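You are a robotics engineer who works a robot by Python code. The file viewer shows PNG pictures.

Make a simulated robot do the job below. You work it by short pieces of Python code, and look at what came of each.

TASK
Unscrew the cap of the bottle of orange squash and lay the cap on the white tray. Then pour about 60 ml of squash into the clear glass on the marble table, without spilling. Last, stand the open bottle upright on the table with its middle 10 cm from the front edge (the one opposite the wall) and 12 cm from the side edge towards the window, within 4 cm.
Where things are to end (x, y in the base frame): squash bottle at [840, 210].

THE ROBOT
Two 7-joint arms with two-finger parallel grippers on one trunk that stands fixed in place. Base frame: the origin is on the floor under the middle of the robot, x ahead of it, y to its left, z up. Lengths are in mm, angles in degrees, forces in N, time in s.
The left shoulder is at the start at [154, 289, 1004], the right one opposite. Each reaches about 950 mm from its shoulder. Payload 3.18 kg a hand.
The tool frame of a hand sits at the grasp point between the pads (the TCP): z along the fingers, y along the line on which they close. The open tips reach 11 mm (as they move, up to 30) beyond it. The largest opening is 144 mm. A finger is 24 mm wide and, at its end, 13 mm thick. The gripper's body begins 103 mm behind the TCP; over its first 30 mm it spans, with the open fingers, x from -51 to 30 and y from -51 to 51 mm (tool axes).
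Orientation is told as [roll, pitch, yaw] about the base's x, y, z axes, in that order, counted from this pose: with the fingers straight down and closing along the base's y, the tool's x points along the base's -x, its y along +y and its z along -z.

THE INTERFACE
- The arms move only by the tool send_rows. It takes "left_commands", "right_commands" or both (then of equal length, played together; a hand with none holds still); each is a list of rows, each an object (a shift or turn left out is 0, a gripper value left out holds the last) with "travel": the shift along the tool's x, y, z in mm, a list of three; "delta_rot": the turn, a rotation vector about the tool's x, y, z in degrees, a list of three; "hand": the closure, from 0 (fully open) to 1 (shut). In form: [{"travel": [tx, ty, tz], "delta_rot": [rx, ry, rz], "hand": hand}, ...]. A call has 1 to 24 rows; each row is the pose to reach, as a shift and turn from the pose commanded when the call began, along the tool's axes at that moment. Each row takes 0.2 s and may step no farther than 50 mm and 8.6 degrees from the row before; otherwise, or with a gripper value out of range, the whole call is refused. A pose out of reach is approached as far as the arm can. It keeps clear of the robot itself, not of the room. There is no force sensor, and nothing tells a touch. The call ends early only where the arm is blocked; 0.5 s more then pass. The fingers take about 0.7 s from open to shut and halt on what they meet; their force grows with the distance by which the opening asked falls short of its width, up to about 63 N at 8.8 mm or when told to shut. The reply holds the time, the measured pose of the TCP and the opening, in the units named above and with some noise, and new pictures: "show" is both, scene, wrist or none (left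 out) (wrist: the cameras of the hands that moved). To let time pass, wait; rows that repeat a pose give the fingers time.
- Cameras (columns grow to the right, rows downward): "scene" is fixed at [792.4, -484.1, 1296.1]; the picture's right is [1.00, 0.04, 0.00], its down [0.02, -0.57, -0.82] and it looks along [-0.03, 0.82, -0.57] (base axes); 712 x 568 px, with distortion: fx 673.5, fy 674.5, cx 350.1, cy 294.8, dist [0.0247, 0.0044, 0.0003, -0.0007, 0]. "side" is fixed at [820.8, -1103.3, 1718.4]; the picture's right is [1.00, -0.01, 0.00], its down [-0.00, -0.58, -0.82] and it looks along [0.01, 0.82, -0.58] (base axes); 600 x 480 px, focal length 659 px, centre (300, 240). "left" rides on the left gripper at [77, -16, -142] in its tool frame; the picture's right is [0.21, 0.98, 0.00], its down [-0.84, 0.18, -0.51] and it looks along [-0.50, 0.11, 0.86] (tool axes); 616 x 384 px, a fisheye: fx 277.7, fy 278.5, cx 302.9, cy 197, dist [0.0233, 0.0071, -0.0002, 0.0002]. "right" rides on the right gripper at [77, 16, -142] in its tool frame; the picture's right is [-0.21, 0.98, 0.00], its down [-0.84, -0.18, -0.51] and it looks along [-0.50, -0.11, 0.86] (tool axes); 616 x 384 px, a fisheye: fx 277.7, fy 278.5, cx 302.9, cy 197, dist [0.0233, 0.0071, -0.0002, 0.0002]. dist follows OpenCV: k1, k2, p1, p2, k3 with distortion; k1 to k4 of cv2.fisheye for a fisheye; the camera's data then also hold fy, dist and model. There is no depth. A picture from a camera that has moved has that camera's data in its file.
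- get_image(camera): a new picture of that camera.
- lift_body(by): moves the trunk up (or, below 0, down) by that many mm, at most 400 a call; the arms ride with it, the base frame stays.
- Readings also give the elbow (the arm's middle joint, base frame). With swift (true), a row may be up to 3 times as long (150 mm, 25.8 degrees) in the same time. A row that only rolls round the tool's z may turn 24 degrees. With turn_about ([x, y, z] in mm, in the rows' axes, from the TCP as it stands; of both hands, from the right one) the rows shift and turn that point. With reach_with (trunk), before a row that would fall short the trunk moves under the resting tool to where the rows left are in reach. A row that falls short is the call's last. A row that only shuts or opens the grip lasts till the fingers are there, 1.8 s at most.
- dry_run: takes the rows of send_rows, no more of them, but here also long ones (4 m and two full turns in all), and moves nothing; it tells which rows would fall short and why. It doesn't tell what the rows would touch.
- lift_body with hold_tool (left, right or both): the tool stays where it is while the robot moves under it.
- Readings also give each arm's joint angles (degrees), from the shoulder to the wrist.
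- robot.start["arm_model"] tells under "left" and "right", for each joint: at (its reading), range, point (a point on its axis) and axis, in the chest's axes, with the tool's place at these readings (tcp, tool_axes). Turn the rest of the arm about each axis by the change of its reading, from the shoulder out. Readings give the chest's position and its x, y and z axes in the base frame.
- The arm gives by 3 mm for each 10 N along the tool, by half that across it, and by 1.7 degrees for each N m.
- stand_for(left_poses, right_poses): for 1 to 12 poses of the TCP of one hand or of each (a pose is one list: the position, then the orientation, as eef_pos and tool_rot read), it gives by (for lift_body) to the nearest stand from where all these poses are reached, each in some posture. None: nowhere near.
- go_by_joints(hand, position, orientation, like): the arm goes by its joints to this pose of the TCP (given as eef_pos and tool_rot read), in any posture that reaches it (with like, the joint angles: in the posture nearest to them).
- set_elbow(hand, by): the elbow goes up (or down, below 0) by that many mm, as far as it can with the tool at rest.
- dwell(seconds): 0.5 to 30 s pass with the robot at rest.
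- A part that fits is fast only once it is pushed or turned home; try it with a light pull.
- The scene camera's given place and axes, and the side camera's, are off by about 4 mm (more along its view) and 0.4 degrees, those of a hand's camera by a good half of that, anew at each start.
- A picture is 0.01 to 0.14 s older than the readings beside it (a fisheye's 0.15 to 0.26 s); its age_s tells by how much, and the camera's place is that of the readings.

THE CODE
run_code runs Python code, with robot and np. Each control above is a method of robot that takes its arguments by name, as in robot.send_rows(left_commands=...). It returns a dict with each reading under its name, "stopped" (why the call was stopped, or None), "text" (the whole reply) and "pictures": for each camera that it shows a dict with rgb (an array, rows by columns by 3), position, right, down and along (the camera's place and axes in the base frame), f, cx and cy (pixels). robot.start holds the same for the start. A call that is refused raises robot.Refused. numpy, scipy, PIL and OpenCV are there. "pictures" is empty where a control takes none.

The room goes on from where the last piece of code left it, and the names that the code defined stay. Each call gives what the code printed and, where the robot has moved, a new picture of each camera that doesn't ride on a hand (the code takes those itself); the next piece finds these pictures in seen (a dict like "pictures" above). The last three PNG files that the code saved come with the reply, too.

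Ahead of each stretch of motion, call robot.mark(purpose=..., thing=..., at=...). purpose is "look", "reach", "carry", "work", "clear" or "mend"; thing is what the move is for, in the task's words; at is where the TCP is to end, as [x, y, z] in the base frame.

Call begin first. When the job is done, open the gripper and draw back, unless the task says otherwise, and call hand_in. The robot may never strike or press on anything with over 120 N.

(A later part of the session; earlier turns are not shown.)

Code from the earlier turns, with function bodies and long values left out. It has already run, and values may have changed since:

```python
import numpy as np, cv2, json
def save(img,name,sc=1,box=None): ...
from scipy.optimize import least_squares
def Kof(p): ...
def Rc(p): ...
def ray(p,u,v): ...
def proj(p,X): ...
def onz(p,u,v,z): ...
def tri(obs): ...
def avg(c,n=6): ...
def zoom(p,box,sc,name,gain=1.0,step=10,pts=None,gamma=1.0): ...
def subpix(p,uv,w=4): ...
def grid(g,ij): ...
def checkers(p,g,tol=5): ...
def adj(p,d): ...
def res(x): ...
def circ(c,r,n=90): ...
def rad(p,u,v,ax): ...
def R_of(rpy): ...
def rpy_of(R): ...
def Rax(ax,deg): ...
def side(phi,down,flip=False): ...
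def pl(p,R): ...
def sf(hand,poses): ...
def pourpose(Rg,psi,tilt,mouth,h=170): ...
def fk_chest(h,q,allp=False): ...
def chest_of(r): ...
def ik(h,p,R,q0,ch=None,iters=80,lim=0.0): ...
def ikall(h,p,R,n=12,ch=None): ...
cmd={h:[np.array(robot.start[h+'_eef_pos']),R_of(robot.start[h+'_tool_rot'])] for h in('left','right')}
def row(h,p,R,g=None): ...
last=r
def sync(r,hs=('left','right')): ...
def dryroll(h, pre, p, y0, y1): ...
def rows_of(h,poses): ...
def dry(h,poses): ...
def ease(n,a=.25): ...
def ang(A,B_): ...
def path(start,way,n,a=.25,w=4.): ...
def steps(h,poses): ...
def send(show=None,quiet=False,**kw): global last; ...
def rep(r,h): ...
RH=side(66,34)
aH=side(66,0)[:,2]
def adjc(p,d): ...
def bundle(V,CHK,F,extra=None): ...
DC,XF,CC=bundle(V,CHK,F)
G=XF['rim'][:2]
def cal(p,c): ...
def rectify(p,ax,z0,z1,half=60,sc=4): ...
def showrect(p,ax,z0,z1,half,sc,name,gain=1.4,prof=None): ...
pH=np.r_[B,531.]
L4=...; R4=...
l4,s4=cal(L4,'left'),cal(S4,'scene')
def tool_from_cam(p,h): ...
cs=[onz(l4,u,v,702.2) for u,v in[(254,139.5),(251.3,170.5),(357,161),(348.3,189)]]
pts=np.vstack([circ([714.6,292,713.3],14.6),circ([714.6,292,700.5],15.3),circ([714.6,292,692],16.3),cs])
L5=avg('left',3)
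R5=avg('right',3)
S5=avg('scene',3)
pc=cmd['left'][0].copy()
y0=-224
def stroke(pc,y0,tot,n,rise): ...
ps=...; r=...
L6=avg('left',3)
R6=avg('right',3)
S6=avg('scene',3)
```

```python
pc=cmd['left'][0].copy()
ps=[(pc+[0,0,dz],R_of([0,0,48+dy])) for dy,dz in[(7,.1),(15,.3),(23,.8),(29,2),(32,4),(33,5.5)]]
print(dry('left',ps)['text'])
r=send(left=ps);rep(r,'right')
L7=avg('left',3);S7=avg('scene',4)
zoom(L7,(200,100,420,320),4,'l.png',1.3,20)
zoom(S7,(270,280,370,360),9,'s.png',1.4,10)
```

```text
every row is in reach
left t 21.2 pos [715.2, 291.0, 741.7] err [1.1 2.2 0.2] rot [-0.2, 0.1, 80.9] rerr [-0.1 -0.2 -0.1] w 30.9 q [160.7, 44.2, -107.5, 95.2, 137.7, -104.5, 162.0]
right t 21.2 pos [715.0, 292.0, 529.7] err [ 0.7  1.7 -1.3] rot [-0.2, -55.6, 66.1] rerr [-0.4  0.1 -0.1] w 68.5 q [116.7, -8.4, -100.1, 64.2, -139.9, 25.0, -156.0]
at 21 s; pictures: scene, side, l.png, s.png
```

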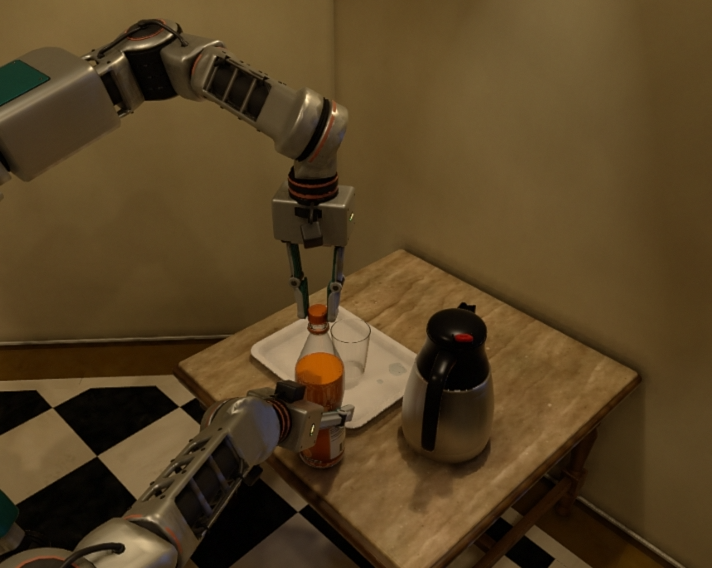

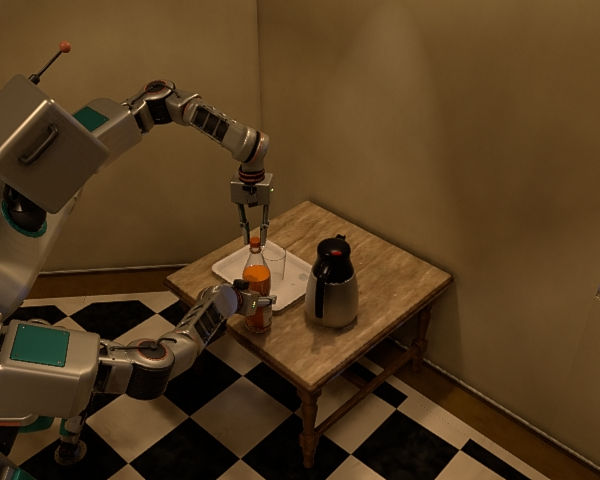

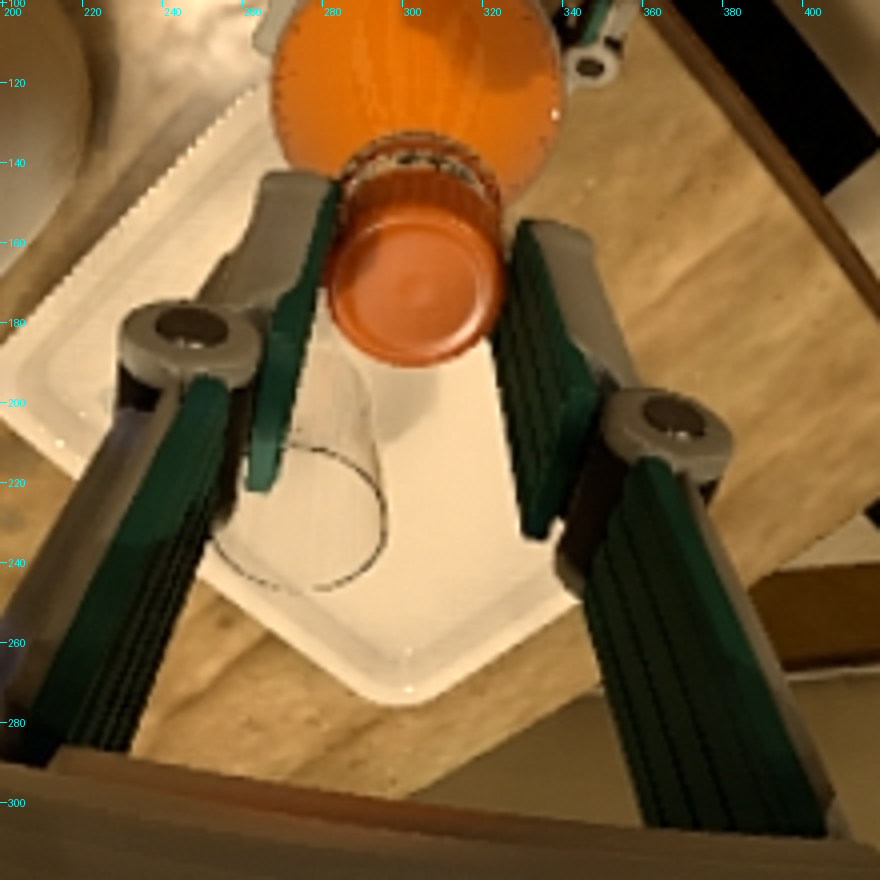

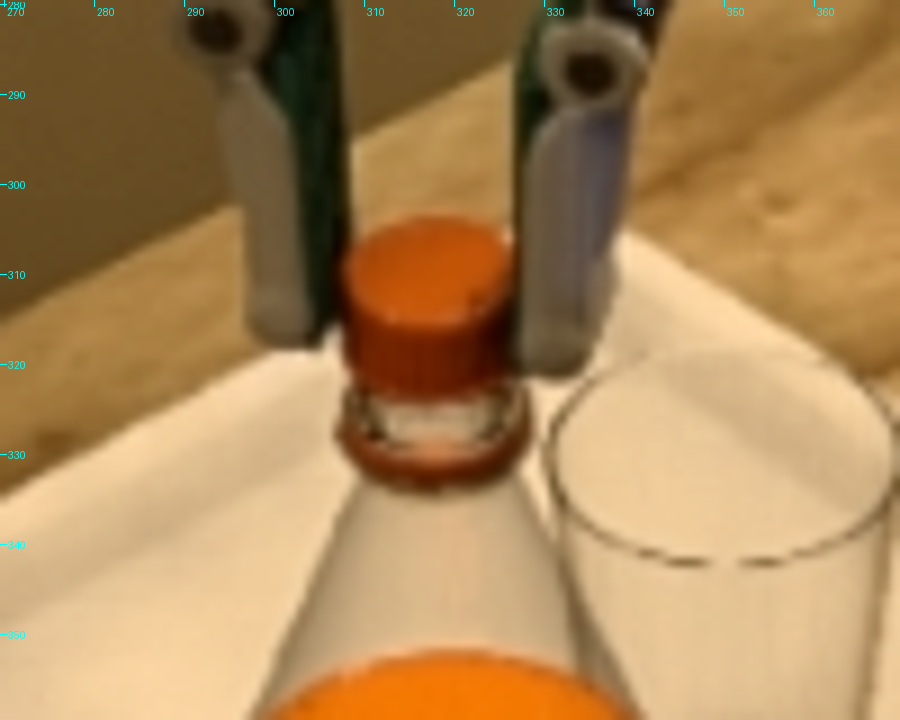

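```python
prof=np.array([(429,28),(433,35),(440,38.6),(485,39),(500,37.5),(515,34.4),(527,32.3),(540,33),(555,35.3),(575,37.3),(595,37.6),(610,36.9),(620,35.2),(640,28.3),(660,21.3),(680,14),(686,11.8),(690,10.8),(712,10.8)])
zz=np.arange(429,712,.25)+.125;rr=np.interp(zz,*prof.T)
V0=np.sum(np.pi*rr[zz<613.5]**2)*.25/1000;print('V0',V0,'total',np.sum(np.pi*rr**2)*.25/1000)
def Vret(th,head=0):
    t=np.radians(th)
    # height = z*cos - x*sin ; lip at x=+10.8,z=712
    h=712*np.cos(t)-10.8*np.sin(t)+head
    x0=np.clip((zz*np.cos(t)-h)/np.sin(t)/rr,-1,1)
    A=rr**2*(np.arccos(x0)-x0*np.sqrt(1-x0**2))
    return A.sum()*.25/1000
for th in range(66,86):print(th,round(V0-Vret(th),1),round(V0-Vret(th,2),1),end=' | ')
print()
# thermos
r3,r4=CC['R3'],cal(R4,'right');s0=CC['S']
print('lid',tri([(s0,456.8,329),(CC['D'],333.3,246.5)]))
def az(p,u,v):
    o,d=ray(p,u,v);return o[:2],d[:2]/np.linalg.norm(d[:2])
T=[az(s0,402,410),az(s0,494,410),az(r4,103,170),az(r4,228,170)]
def f(x): return [abs(np.cross(d,x[:2]-o))-x[2] for o,d in T]
o=least_squares(f,[918,306,75]);print('body',o.x,o.fun)
print('handle bottom',tri([(s0,428,449),(r4,94,195),(r3,164.5,149)]))
showrect(r4,o.x[:2],400,700,140,3,'r.png')
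showrect(s0,o.x[:2],360,760,140,3,'s.png',2.0)
```

```text
V0 776.5654619945162 total 937.8220642254628
66 -140.3 -146.7 | 67 -136.1 -143.3 | 68 -131.2 -139.2 | 69 -125.4 -134.3 | 70 -118.9 -128.6 | 71 -111.3 -122.0 | 72 -102.8 -114.4 | 73 -93.1 -105.8 | 74 -82.3 -96.0 | 75 -70.3 -85.0 | 76 -56.9 -72.7 | 77 -41.9 -58.9 | 78 -22.8 -42.9 | 79 2.0 -21.2 | 80 33.1 6.5 | 81 70.0 40.8 | 82 111.2 80.1 | 83 155.6 123.1 | 84 202.1 168.6 | 85 250.0 216.0 | 
lid (array([921.9, 319. , 674.5]), [2.4, 2.4])
body [923.79163209 337.52077176  75.80345465] [-0.54599232 -0.34984767  0.41245406  0.4833861 ]
handle bottom (array([885.2, 232.4, 503.3]), [1.2, 1.6, 1.7])
at 21 s; pictures: r.png, s.png
```

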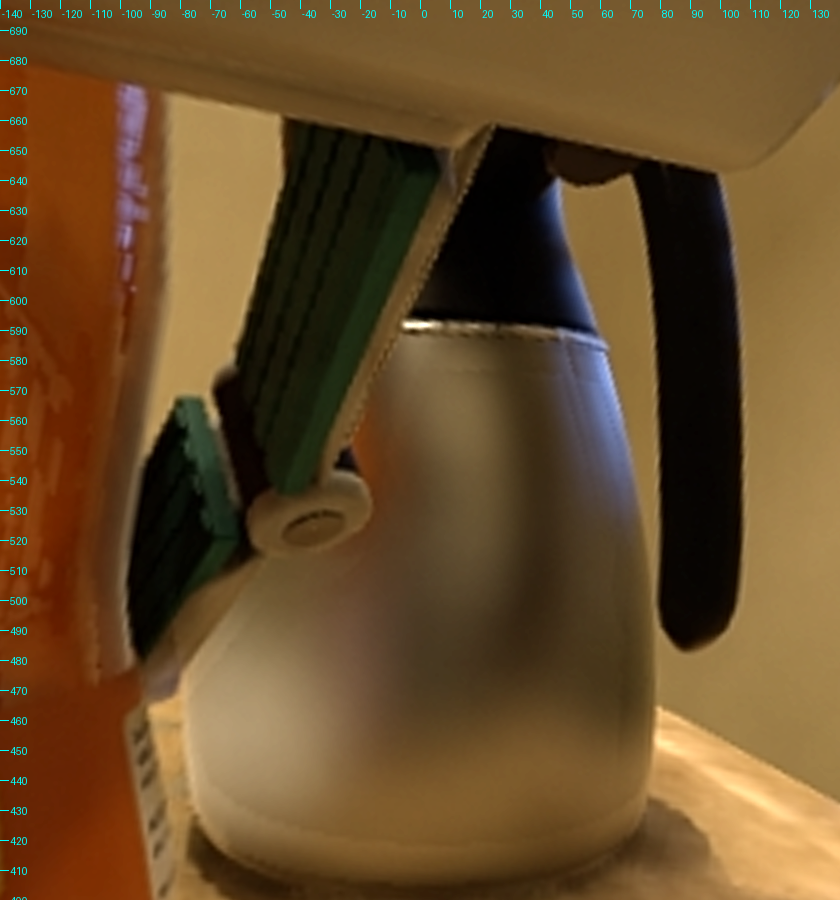

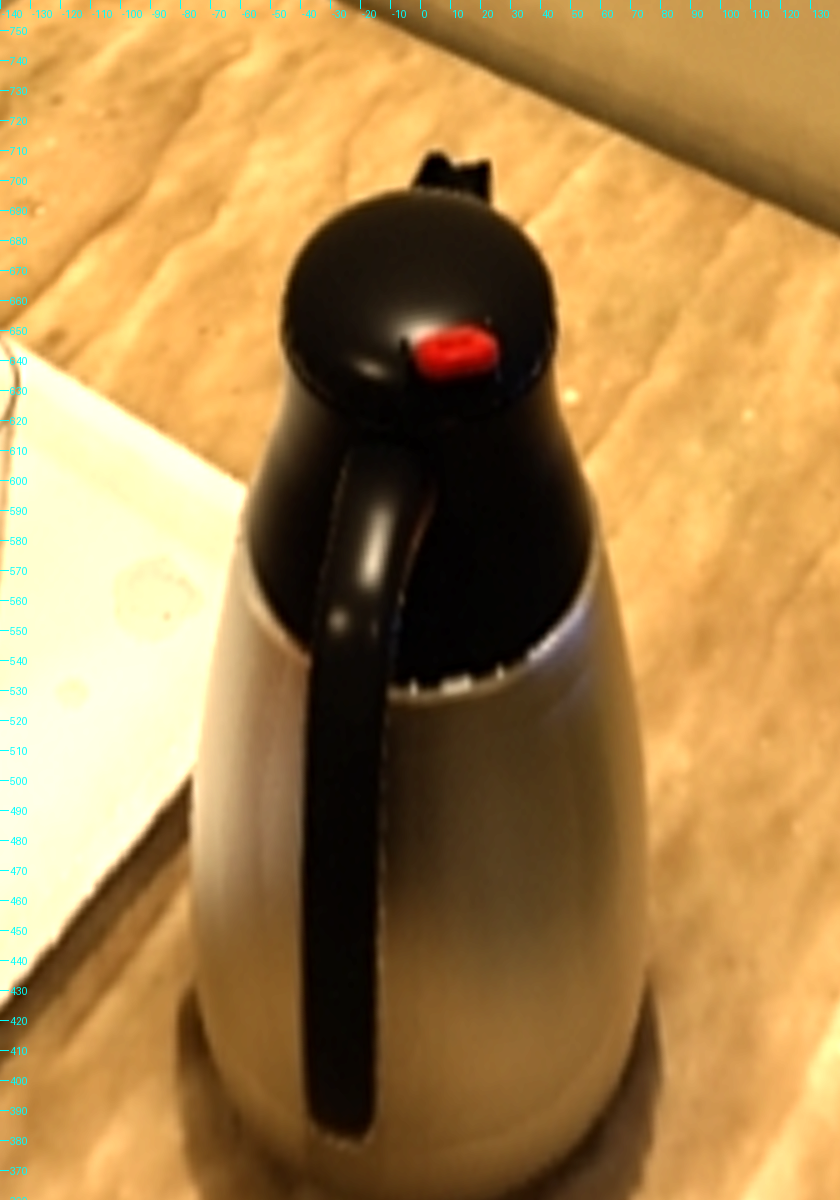

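```python
CH0=chest_of(last);Q={h:np.array(last[h+'_joint angles']) for h in('left','right')}
Bc=np.array([714.7,291.2]);HG=531.;HM=712-HG
def pour(psi,beta,dn,tilt,lip,flip=False):
    d=np.array([np.cos(np.radians(psi)),np.sin(np.radians(psi)),0]);T=Rax(np.cross([0,0,1],d),tilt)
    return np.array(lip)-T@(10.8*d+[0,0,HM]),T@side(psi-90+beta,dn,flip)
def route(phi,dn,psi,beta,phif,flip=False):
    yt=phi+(180 if flip else 0)
    d=np.array([np.cos(np.radians(psi)),np.sin(np.radians(psi)),0]);lip=np.r_[G,557]-6*d
    Rg=side(phi,dn,flip);a=side(phi,0)[:,2];pg=np.r_[Bc,HG];Rf=side(phif,dn,flip);af=side(phif,0)[:,2];pf=np.array([826,203,HG])
    return [([714,289,780],R_of([0,0,75])),([670,520,660],R_of([0,0,yt+10])),([665,560,466],R_of([0,0,yt])),([655,545,570],R_of([0,0,yt])),
      (pg-130*a+[0,0,60],Rg),(pg,Rg),(pg+[-10,5,45],Rg),pour(psi,beta,dn,40,lip+[0,0,130]-45*d,flip),pour(psi,beta,dn,70,lip+[0,0,20]-5*d,flip),pour(psi,beta,dn,85,lip,flip),
      pour(psi,beta,dn,65,lip+[0,0,30]-5*d,flip),(np.array([690,290,590]),side((psi-90+beta+phif)/2,dn,flip)),(pf+[-30,0,30],Rf),(pf,Rf),(pf-130*af+[0,0,60],Rf)]
for flip in(False,True):
  for phi,dn,psi,beta,phif in[(-35,28,55,0,0),(-20,28,55,15,5),(-10,28,55,25,10),(0,28,55,35,10),(-50,28,50,0,-10),(-20,35,55,15,5)]:
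    print(flip,phi,dn,psi,beta,phif,dry('left',route(phi,dn,psi,beta,phif,flip))['text'][:200])
```

```text
False -35 28 55 0 0 left hand would fall short: row 13, 14, 15 (row 13: the arm would meet the other arm; short by 14.0 mm and 2.0 degrees; another posture of the arm reaches the last pose; with reach_with the robot look
False -20 28 55 15 5 left hand would fall short: row 13, 14, 15 (row 13: the arm would meet the other arm; short by 23.0 mm and 2.0 degrees; the last pose is in reach with the trunk moved by 50.0 mm; with reach_with the r
False -10 28 55 25 10 left hand would fall short: row 5, 13, 14, 15 (row 5: joint 4 at its end (1 is at the shoulder); short by 37.0 mm and 10.0 degrees; the last pose is in reach with the trunk moved by 50.0 mm; with reac
False 0 28 55 35 10 left hand would fall short: row 5, 13, 14, 15 (row 5: joint 4 at its end (1 is at the shoulder); short by 72.0 mm and 18.0 degrees; the last pose is in reach with the trunk moved by 50.0 mm; with reac
False -50 28 50 0 -10 left hand would fall short: row 5, 6, 14 (row 5: joint 5 at its end (1 is at the shoulder); short by 7.0 mm and 3.0 degrees; another posture of the arm reaches the last pose; with reach_with the robot
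False -20 35 55 15 5 left hand would fall short: row 13, 14, 15 (row 13: the arm would meet the other arm; short by 24.0 mm and 2.0 degrees; the last pose is in reach with the trunk moved by 50.0 mm; with reach_with the r
True -35 28 55 0 0 left hand would fall short: row 2, 3, 4, 5, 6, 7, 8, 9, 10, 11, 12, 13, 14, 15 (row 2: joint 1, 7 at its end (1 is at the shoulder); short by 170.0 mm and 52.0 degrees; another posture of the arm reac
True -20 28 55 15 5 left hand would fall short: row 2, 3, 4, 5, 6, 7, 8, 10, 13, 14, 15 (row 2: joint 1, 7 at its end (1 is at the shoulder); short by 191.0 mm and 69.0 degrees; the last pose is in reach with the trunk m
True -10 28 55 25 10 left hand would fall short: row 2, 3, 4, 5, 6, 7, 8, 9, 10, 11, 13, 14, 15 (row 2: joint 1, 7 at its end (1 is at the shoulder); short by 200.0 mm and 80.0 degrees; the last pose is in reach with the 
True 0 28 55 35 10 left hand would fall short: row 2, 3, 4, 5, 6, 7, 8, 9, 10, 11, 12, 13, 14, 15 (row 2: joint 1, 7 at its end (1 is at the shoulder); short by 208.0 mm and 90.0 degrees; the last pose is in reach with 
True -50 28 50 0 -10 left hand would fall short: row 2, 3, 5, 6, 10, 11, 12, 14 (row 2: joint 1, 7 at its end (1 is at the shoulder); short by 131.0 mm and 32.0 degrees; another posture of the arm reaches the last pose; w
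True -20 35 55 15 5 left hand would fall short: row 2, 3, 4, 5, 6, 7, 8, 10, 11, 12, 13, 14, 15 (row 2: joint 1, 7 at its end (1 is at the shoulder); short by 191.0 mm and 69.0 degrees; the last pose is in reach with the
at 21 s; pictures: scene, side
```

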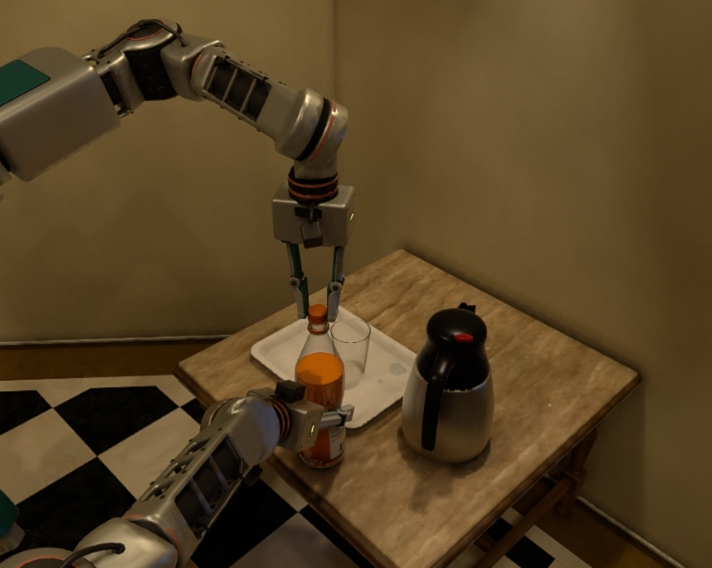

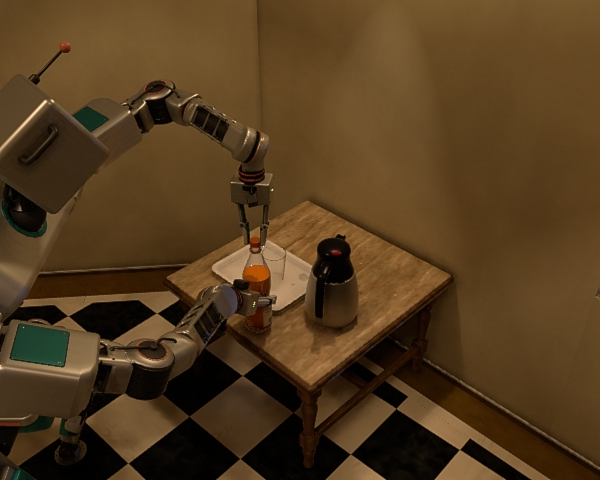

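```python
N=24;YT=-28
p0=cmd['left'][0].copy()
way=[(p0+[0,0,28],R_of([0,0,76])),([706,345,778],R_of([0,0,58])),([682,500,660],R_of([0,0,5])),([672,556,540],R_of([0,0,-20])),([672,556,490],R_of([0,0,YT]))]
plft=path(cmd['left'],way,N,.18,4)
RP=side(62,50);pP=np.array([570,-80,705.])
pr=[(pH,RH)]*3+[(pH,RH,g) for g in(.45,.3,.15)]+[(p,R,.1) for p,R in path(cmd['right'],[(pH-110*aH+[0,0,62],RH),(pP,RP)],N-6)]
print(steps('left',plft),steps('right',pr))
print(np.array([q[0] for q in plft]).round(0)[:8])
d=robot.dry_run(left_commands=rows_of('left',plft),right_commands=rows_of('right',pr));print(d['text'])
```

```text
(np.float64(25.3), np.float64(5.9)) (np.float64(29.7), np.float64(1.6))
[[714. 289. 750.]
 [714. 289. 763.]
 [714. 290. 771.]
 [712. 304. 775.]
 [708. 328. 777.]
 [705. 349. 778.]
 [703. 368. 774.]
 [700. 386. 767.]]
every row is in reach
at 21 s; pictures: scene, side
```

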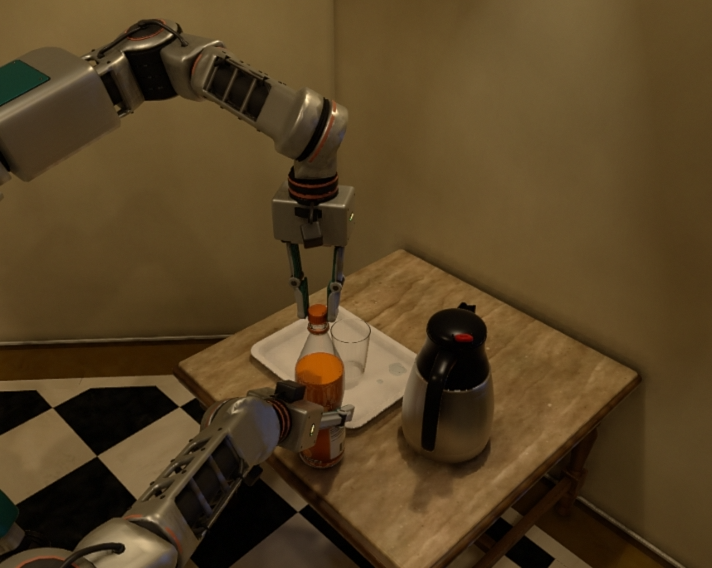

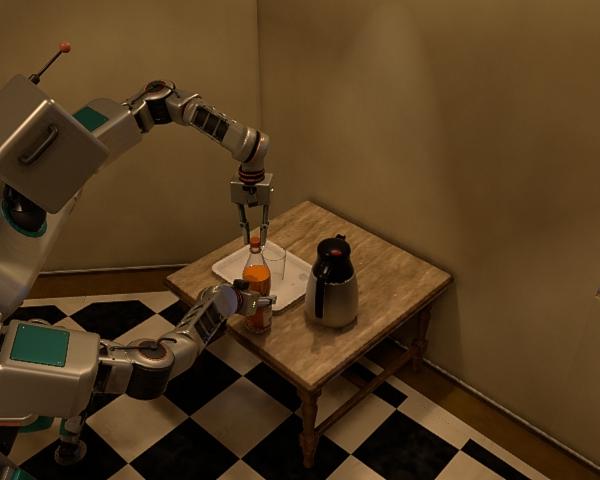

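```python
pr=[(pH,RH)]*2+[(pH,RH,g) for g in(.46,.33,.2,.1)]+[(p,R,.1) for p,R in path(cmd['right'],[(pH-110*aH+[0,0,62],RH),(pP,RP)],N-6)]
robot.mark(purpose='carry',thing='cap, to the white tray',at=[672,556,466])
r=send(left=plft,right=pr)
L8=avg('left',4);R8=avg('right',4);S8=avg('scene',6)
zoom(L8,(0,0,616,384),2,'l.png',1.1,40)
zoom(R8,(0,0,616,384),2,'r.png',1.3,40)
zoom(S8,(240,270,400,480),5,'s.png',1.4,10)
```

```text
left t 26.6 pos [672.4, 557.7, 490.1] err [0.4 1.7 0.1] rot [0.2, 0.1, -27.9] rerr [ 0.2 -0.   0.1] w 30.9 q [110.8, 67.3, -78.3, 82.6, 106.8, -88.3, 13.6]
right t 26.6 pos [569.3, -80.8, 705.4] err [-0.7 -0.8  0.4] rot [0.1, -40.3, 62.3] rerr [ 0.3 -0.1  0.4] w 129.1 q [148.8, 51.7, -103.8, 139.9, -127.7, 53.9, -158.4]
at 27 s; pictures: scene, side, l.png, r.png, s.png
```

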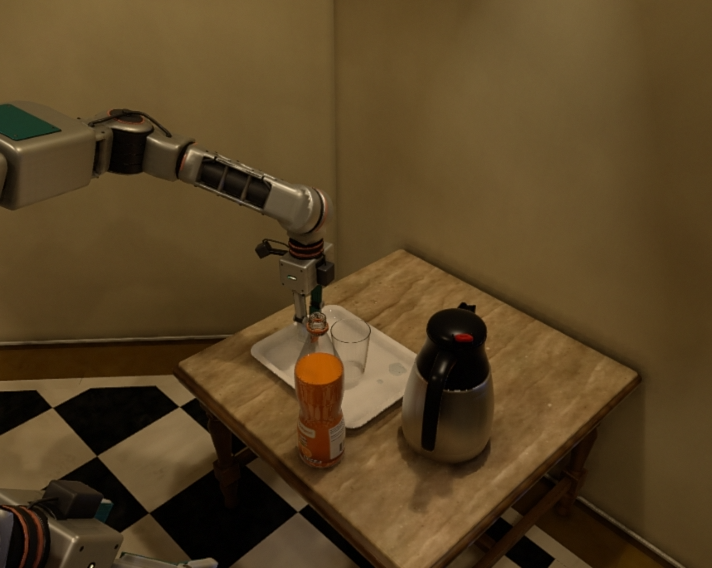

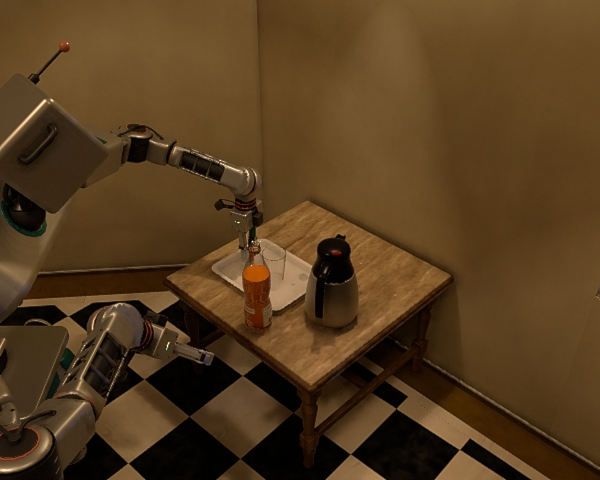

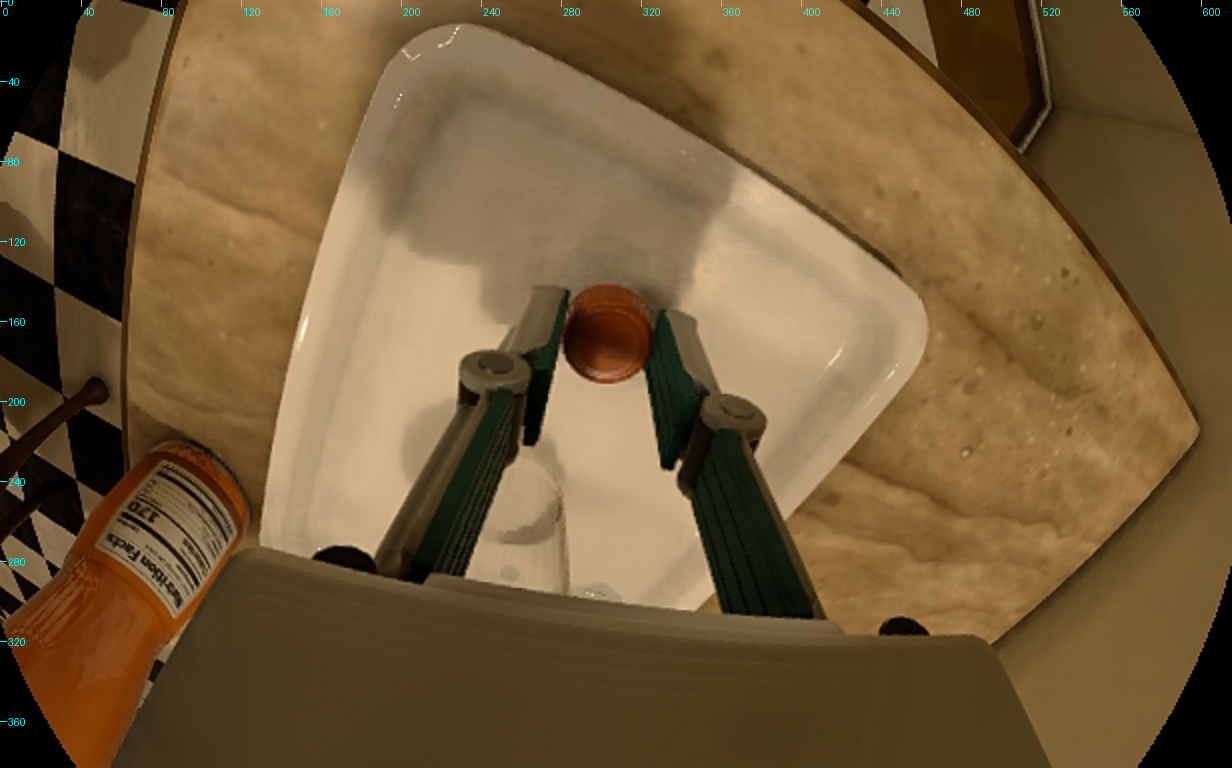

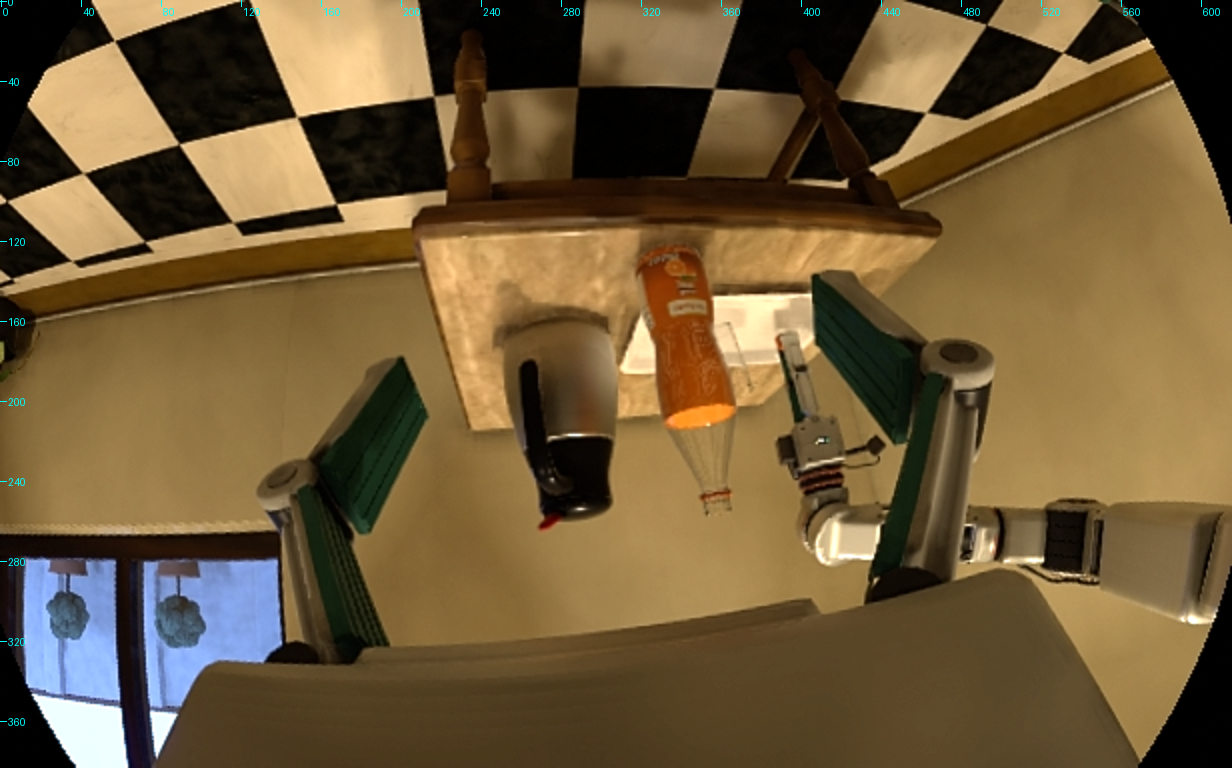

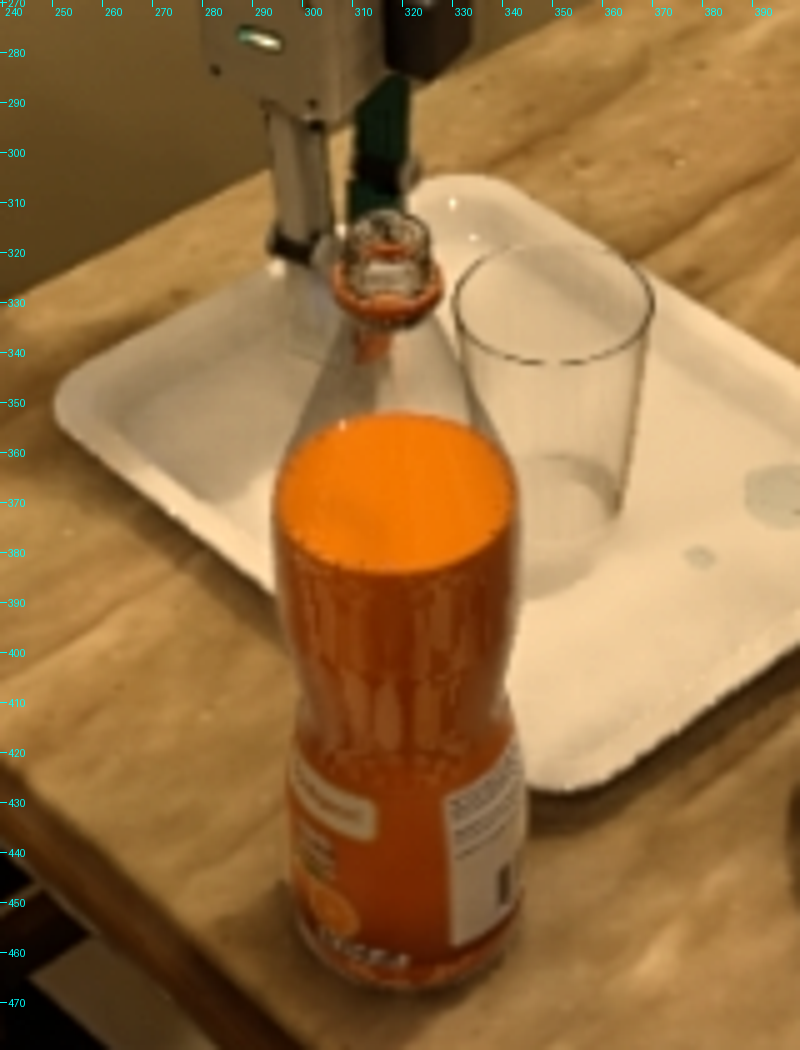

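```python
print('stain check',tri([(cal(L8,'left'),255,286.3),(cal(S8,'scene'),379.5,380.8)]))
RT=R_of([0,0,YT]);pt=np.array([672,556,465.5])
ps=[(np.array([672,556,z]),RT) for z in(480,472,467.5,465.5)]+[(pt,RT,g) for g in(.7,.6)]
PHI,DN=-28,28
Rg=side(PHI,DN);ag=side(PHI,0)[:,2];pg=np.r_[Bc,HG]
up=path((pt,RT),[([670,554,530],R_of([0,-4,YT])),([632,470,600],R_of([0,-32,YT])),(pg-118*ag+[0,0,58],Rg)],17,.2)
gs=np.interp(np.arange(17),[0,3,13,16],[.6,.6,.12,.12])
up=[(p,R,g) for (p,R),g in zip(up,gs)]
d=dry('left',ps+up+[(pg,Rg)]);print(d['text'])
if 'every row' in d['text']:
    robot.mark(purpose='carry',thing='cap, onto the white tray',at=[672,556,465.5])
    r=send(left=ps)
    robot.mark(purpose='reach',thing='bottle of orange squash',at=[float(v) for v in pg])
    print(steps('left',up))
    r=send(left=up)
    L9=avg('left',4);S9=avg('scene',4)
    pts=np.vstack([circ([*Bc,613.3],37.3),circ([*Bc,527],32.7),circ([*Bc,440],39.3),circ([*G,534],36.5)])
    zoom(L9,(0,0,616,384),2,'l.png',1.1,40,pts=proj(cal(L9,'left'),pts))
    zoom(S9,(240,270,400,480),5,'s.png',1.4,10)
```

```text
stain check (array([811.2, 463.9, 430.5]), [0.6, 0.6])
every row is in reach
left t 28.8 pos [672.0, 557.3, 465.3] err [ 0.   1.3 -0.2] rot [0.1, 0.1, -27.9] rerr [0.1 0.  0.1] w 58.6 q [108.4, 65.9, -78.3, 80.5, 104.9, -85.2, 11.8]
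(np.float64(25.1), np.float64(5.1))
left t 32.8 pos [609.2, 347.9, 589.2] err [-1.3  1.3  0.2] rot [0.2, -61.6, -28.3] rerr [ 0.3  0.3 -0.1] w 127.0 q [120.7, 92.3, -113.0, 134.1, -25.3, -22.6, 105.4]
at 33 s; pictures: scene, side, l.png, s.png
```

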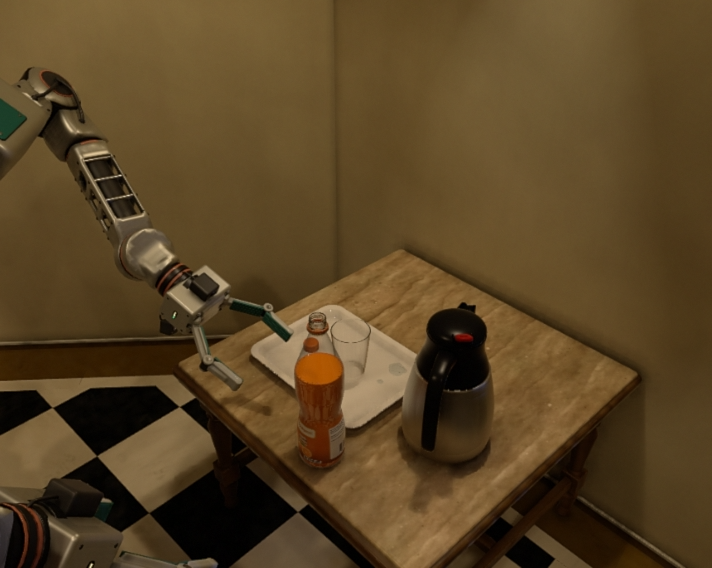

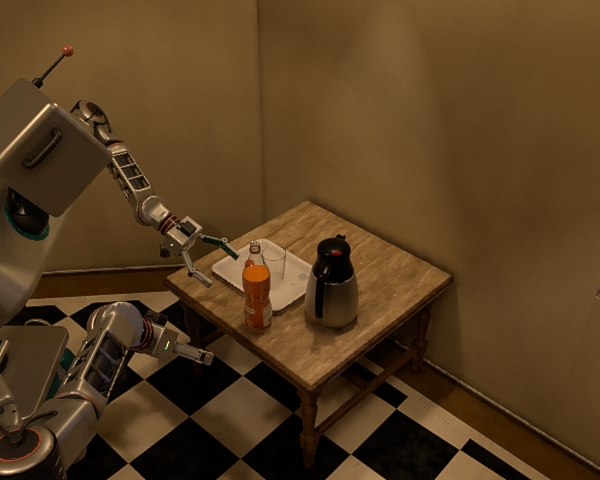

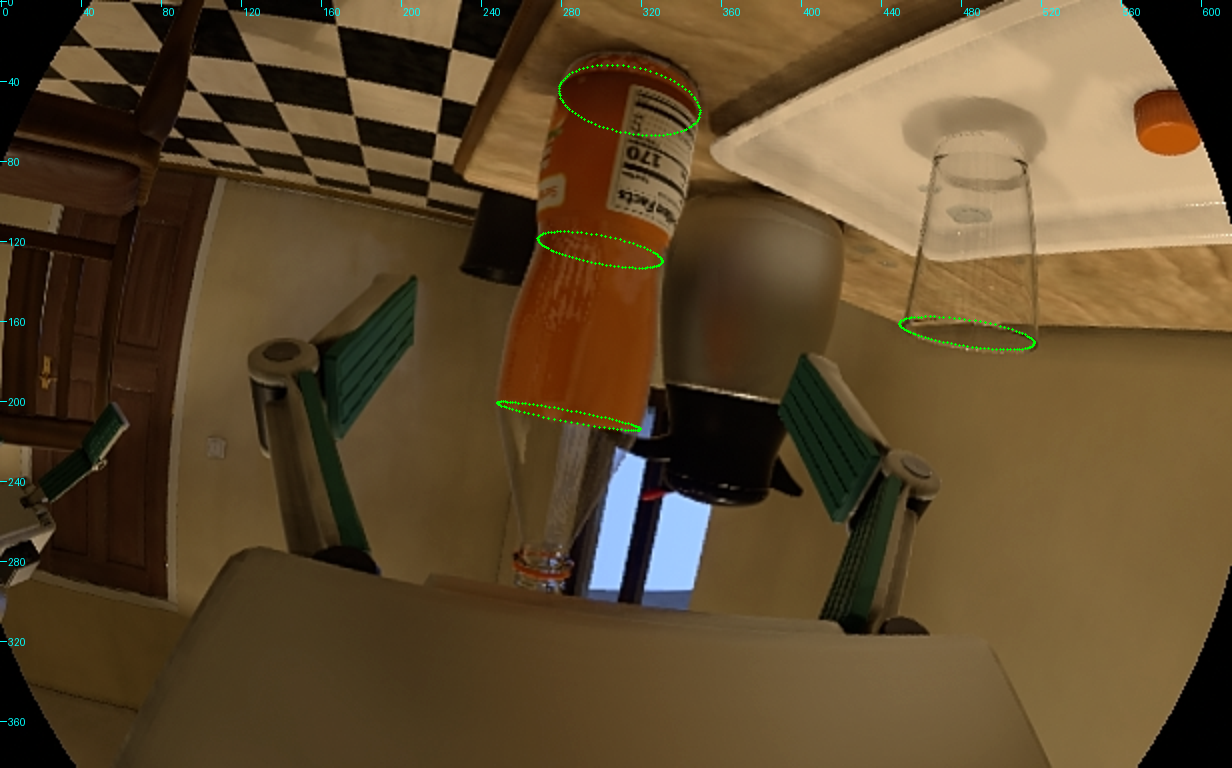

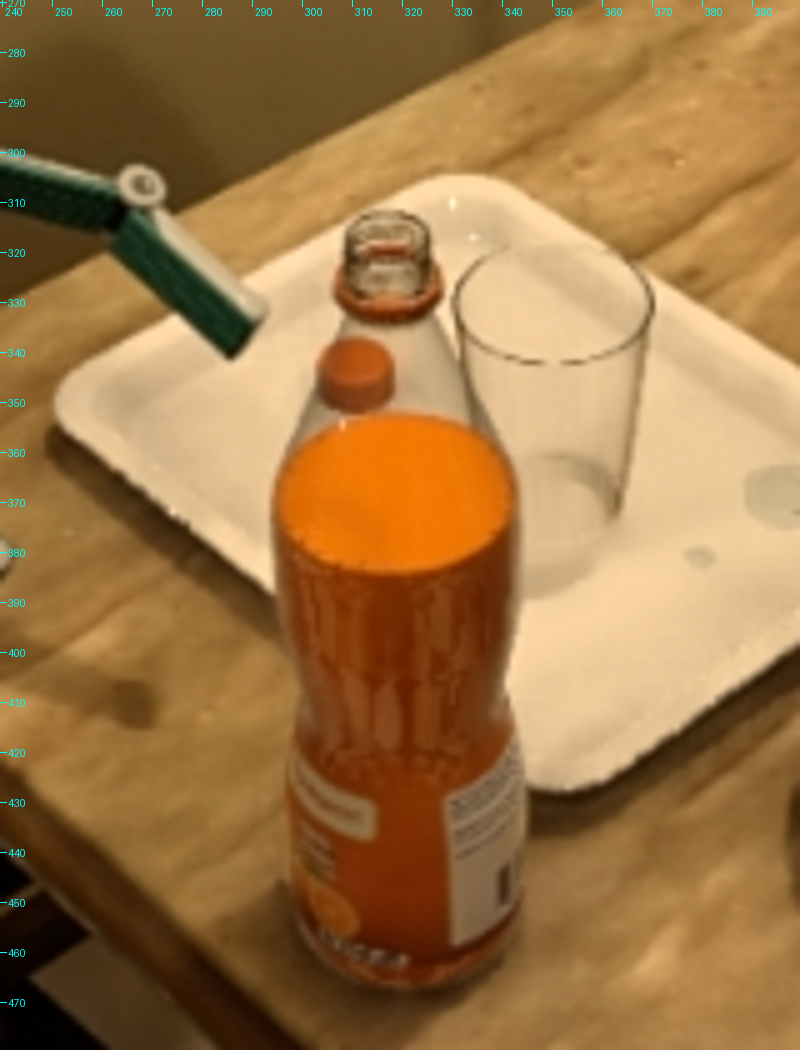

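```python
l9=cal(L9,'left');print(l9['position'],last['chest position'])
showrect(l9,G,400,560,55,7,'l.png',1.5)
showrect(l9,Bc,400,720,55,4,'l2.png',1.8)
CH0=chest_of(last);Q={h:np.array(last[h+'_joint angles']) for h in('left','right')}
def track(h,poses,q):
    out=[]
    for ps_ in poses:
        q,e=ik(h,ps_[0],ps_[1],q);out.append(np.r_[q,e])
    return np.array(out)
for psi,beta,phif in[(55,0,0),(55,10,5),(50,12,10),(55,20,10),(48,0,0),(45,20,5)]:
    rt=route(PHI,DN,psi,beta,phif)[5:]
    print(psi,beta,phif,dry('left',rt)['text'][:200])
    if (psi,beta)==(55,10):
        fine=[];pv=cmd['left']
        for w_ in rt: fine+=path(pv,[w_],4,.01);pv=w_
        print(track('left',fine,Q['left'])[3::4].round(0))
```

```text
[458.08029783 413.55008776 591.36744569] [192.0, -1.2, 920.6]
55 0 0 every row is in reach
55 10 5 every row is in reach
[[ 119.   69. -112.  117.  -21.  -30.  113.    0.]
 [ 128.   74. -115.  124.  -11.  -30.  105.    0.]
 [  84.   83.  -71.  114.  -13.   12.  114.    0.]
 [  82.   75.  -72.   98.   -8.   39.  117.    0.]
 [  84.   75.  -73.   95.   -7.   50.  125.    0.]
 [  82.   76.  -71.   99.   -8.   36.  115.    0.]
 [ 106.   69.  -92.  134.    8.  -65.  108.    0.]
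 [ 106.   39.  -86.  112.   23.  -91.  118.    0.]
 [ 106.   36.  -88.  103.   19.  -84.  117.    0.]
 [  98.   42.  -83.  130.   27. -112.  124.    0.]]
50 12 10 every row is in reach
55 20 10 every row is in reach
48 0 0 every row is in reach
45 20 5 every row is in reach
at 33 s; pictures: scene, side, l.png, l2.png
```

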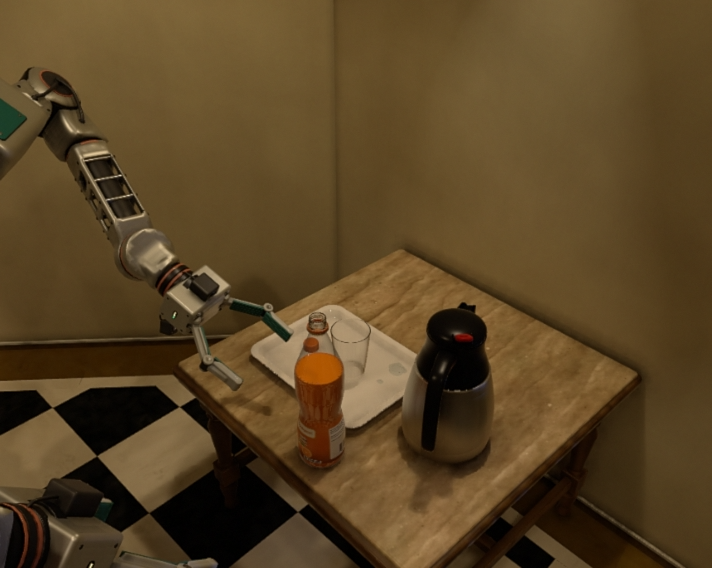

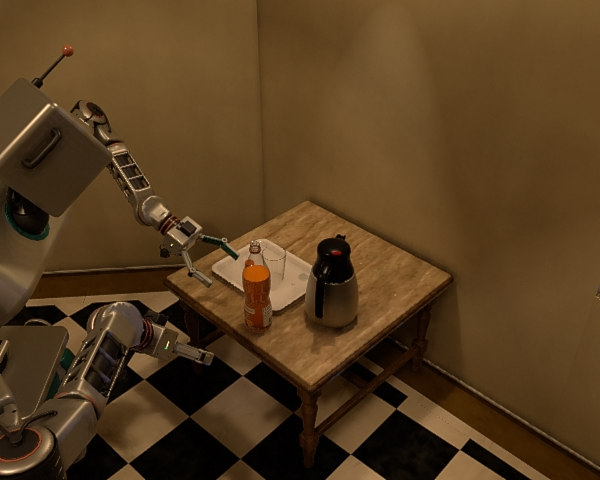

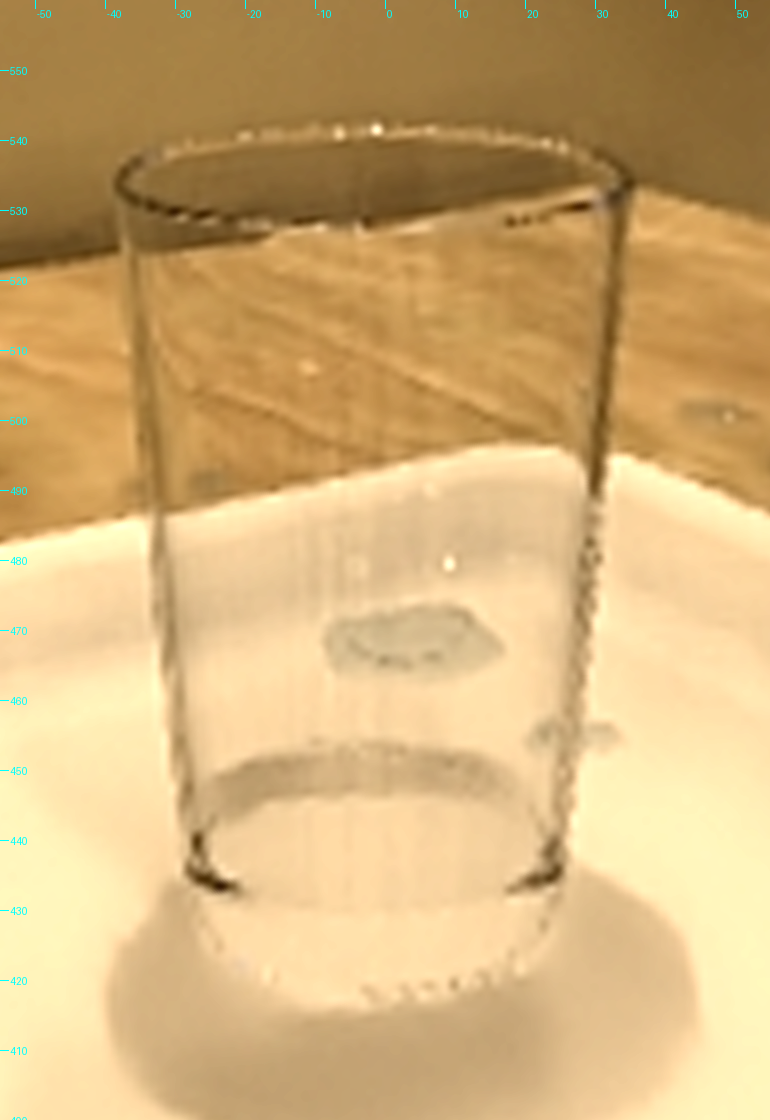

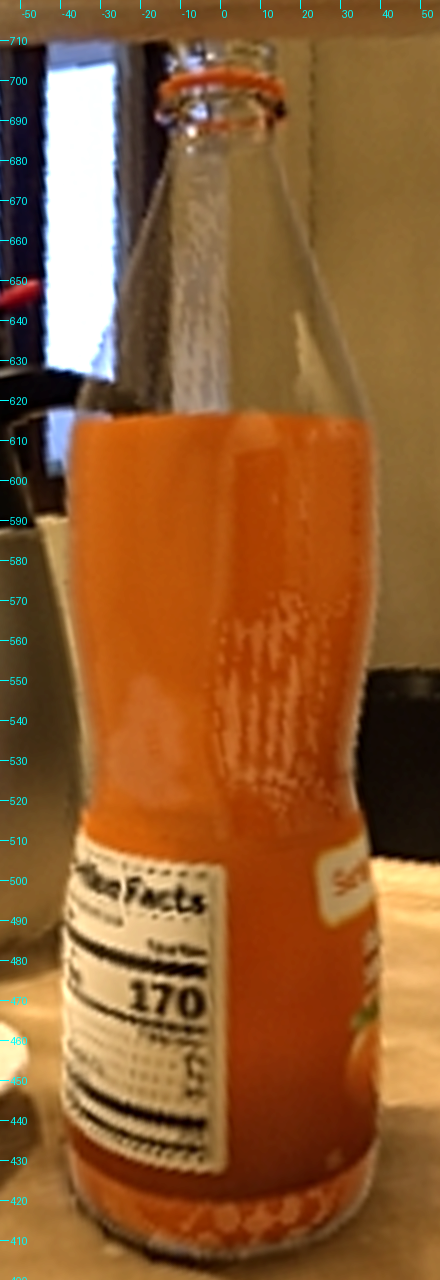

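```python
pg=np.array([714.8,290.2,531.])
ps=path(cmd['left'],[(pg,Rg)],9,.3)+[(pg,Rg,g) for g in(.3,.44,.51,.585,.585)]
robot.mark(purpose='reach',thing='bottle of orange squash',at=[float(v) for v in pg])
r=send(left=ps)
L10=avg('left',4);S10=avg('scene',6);R10=avg('right',4)
zoom(L10,(0,0,616,384),2,'l.png',1.3,40)
zoom(S10,(240,270,400,480),5,'s.png',1.4,10,pts=proj(cal(S10,'scene'),np.vstack([circ([*Bc,712],12.3),circ([*Bc,613.3],36.5)])))
```

```text
left t 37.0 pos [713.5, 291.8, 527.6] err [-1.3  1.6 -3.4] rot [-0.1, -61.9, -27.7] rerr [0.  0.1 0.2] w 68.8 q [118.3, 68.6, -110.8, 116.6, -21.1, -30.4, 112.8]
at 37 s; pictures: scene, side, l.png, s.png
```

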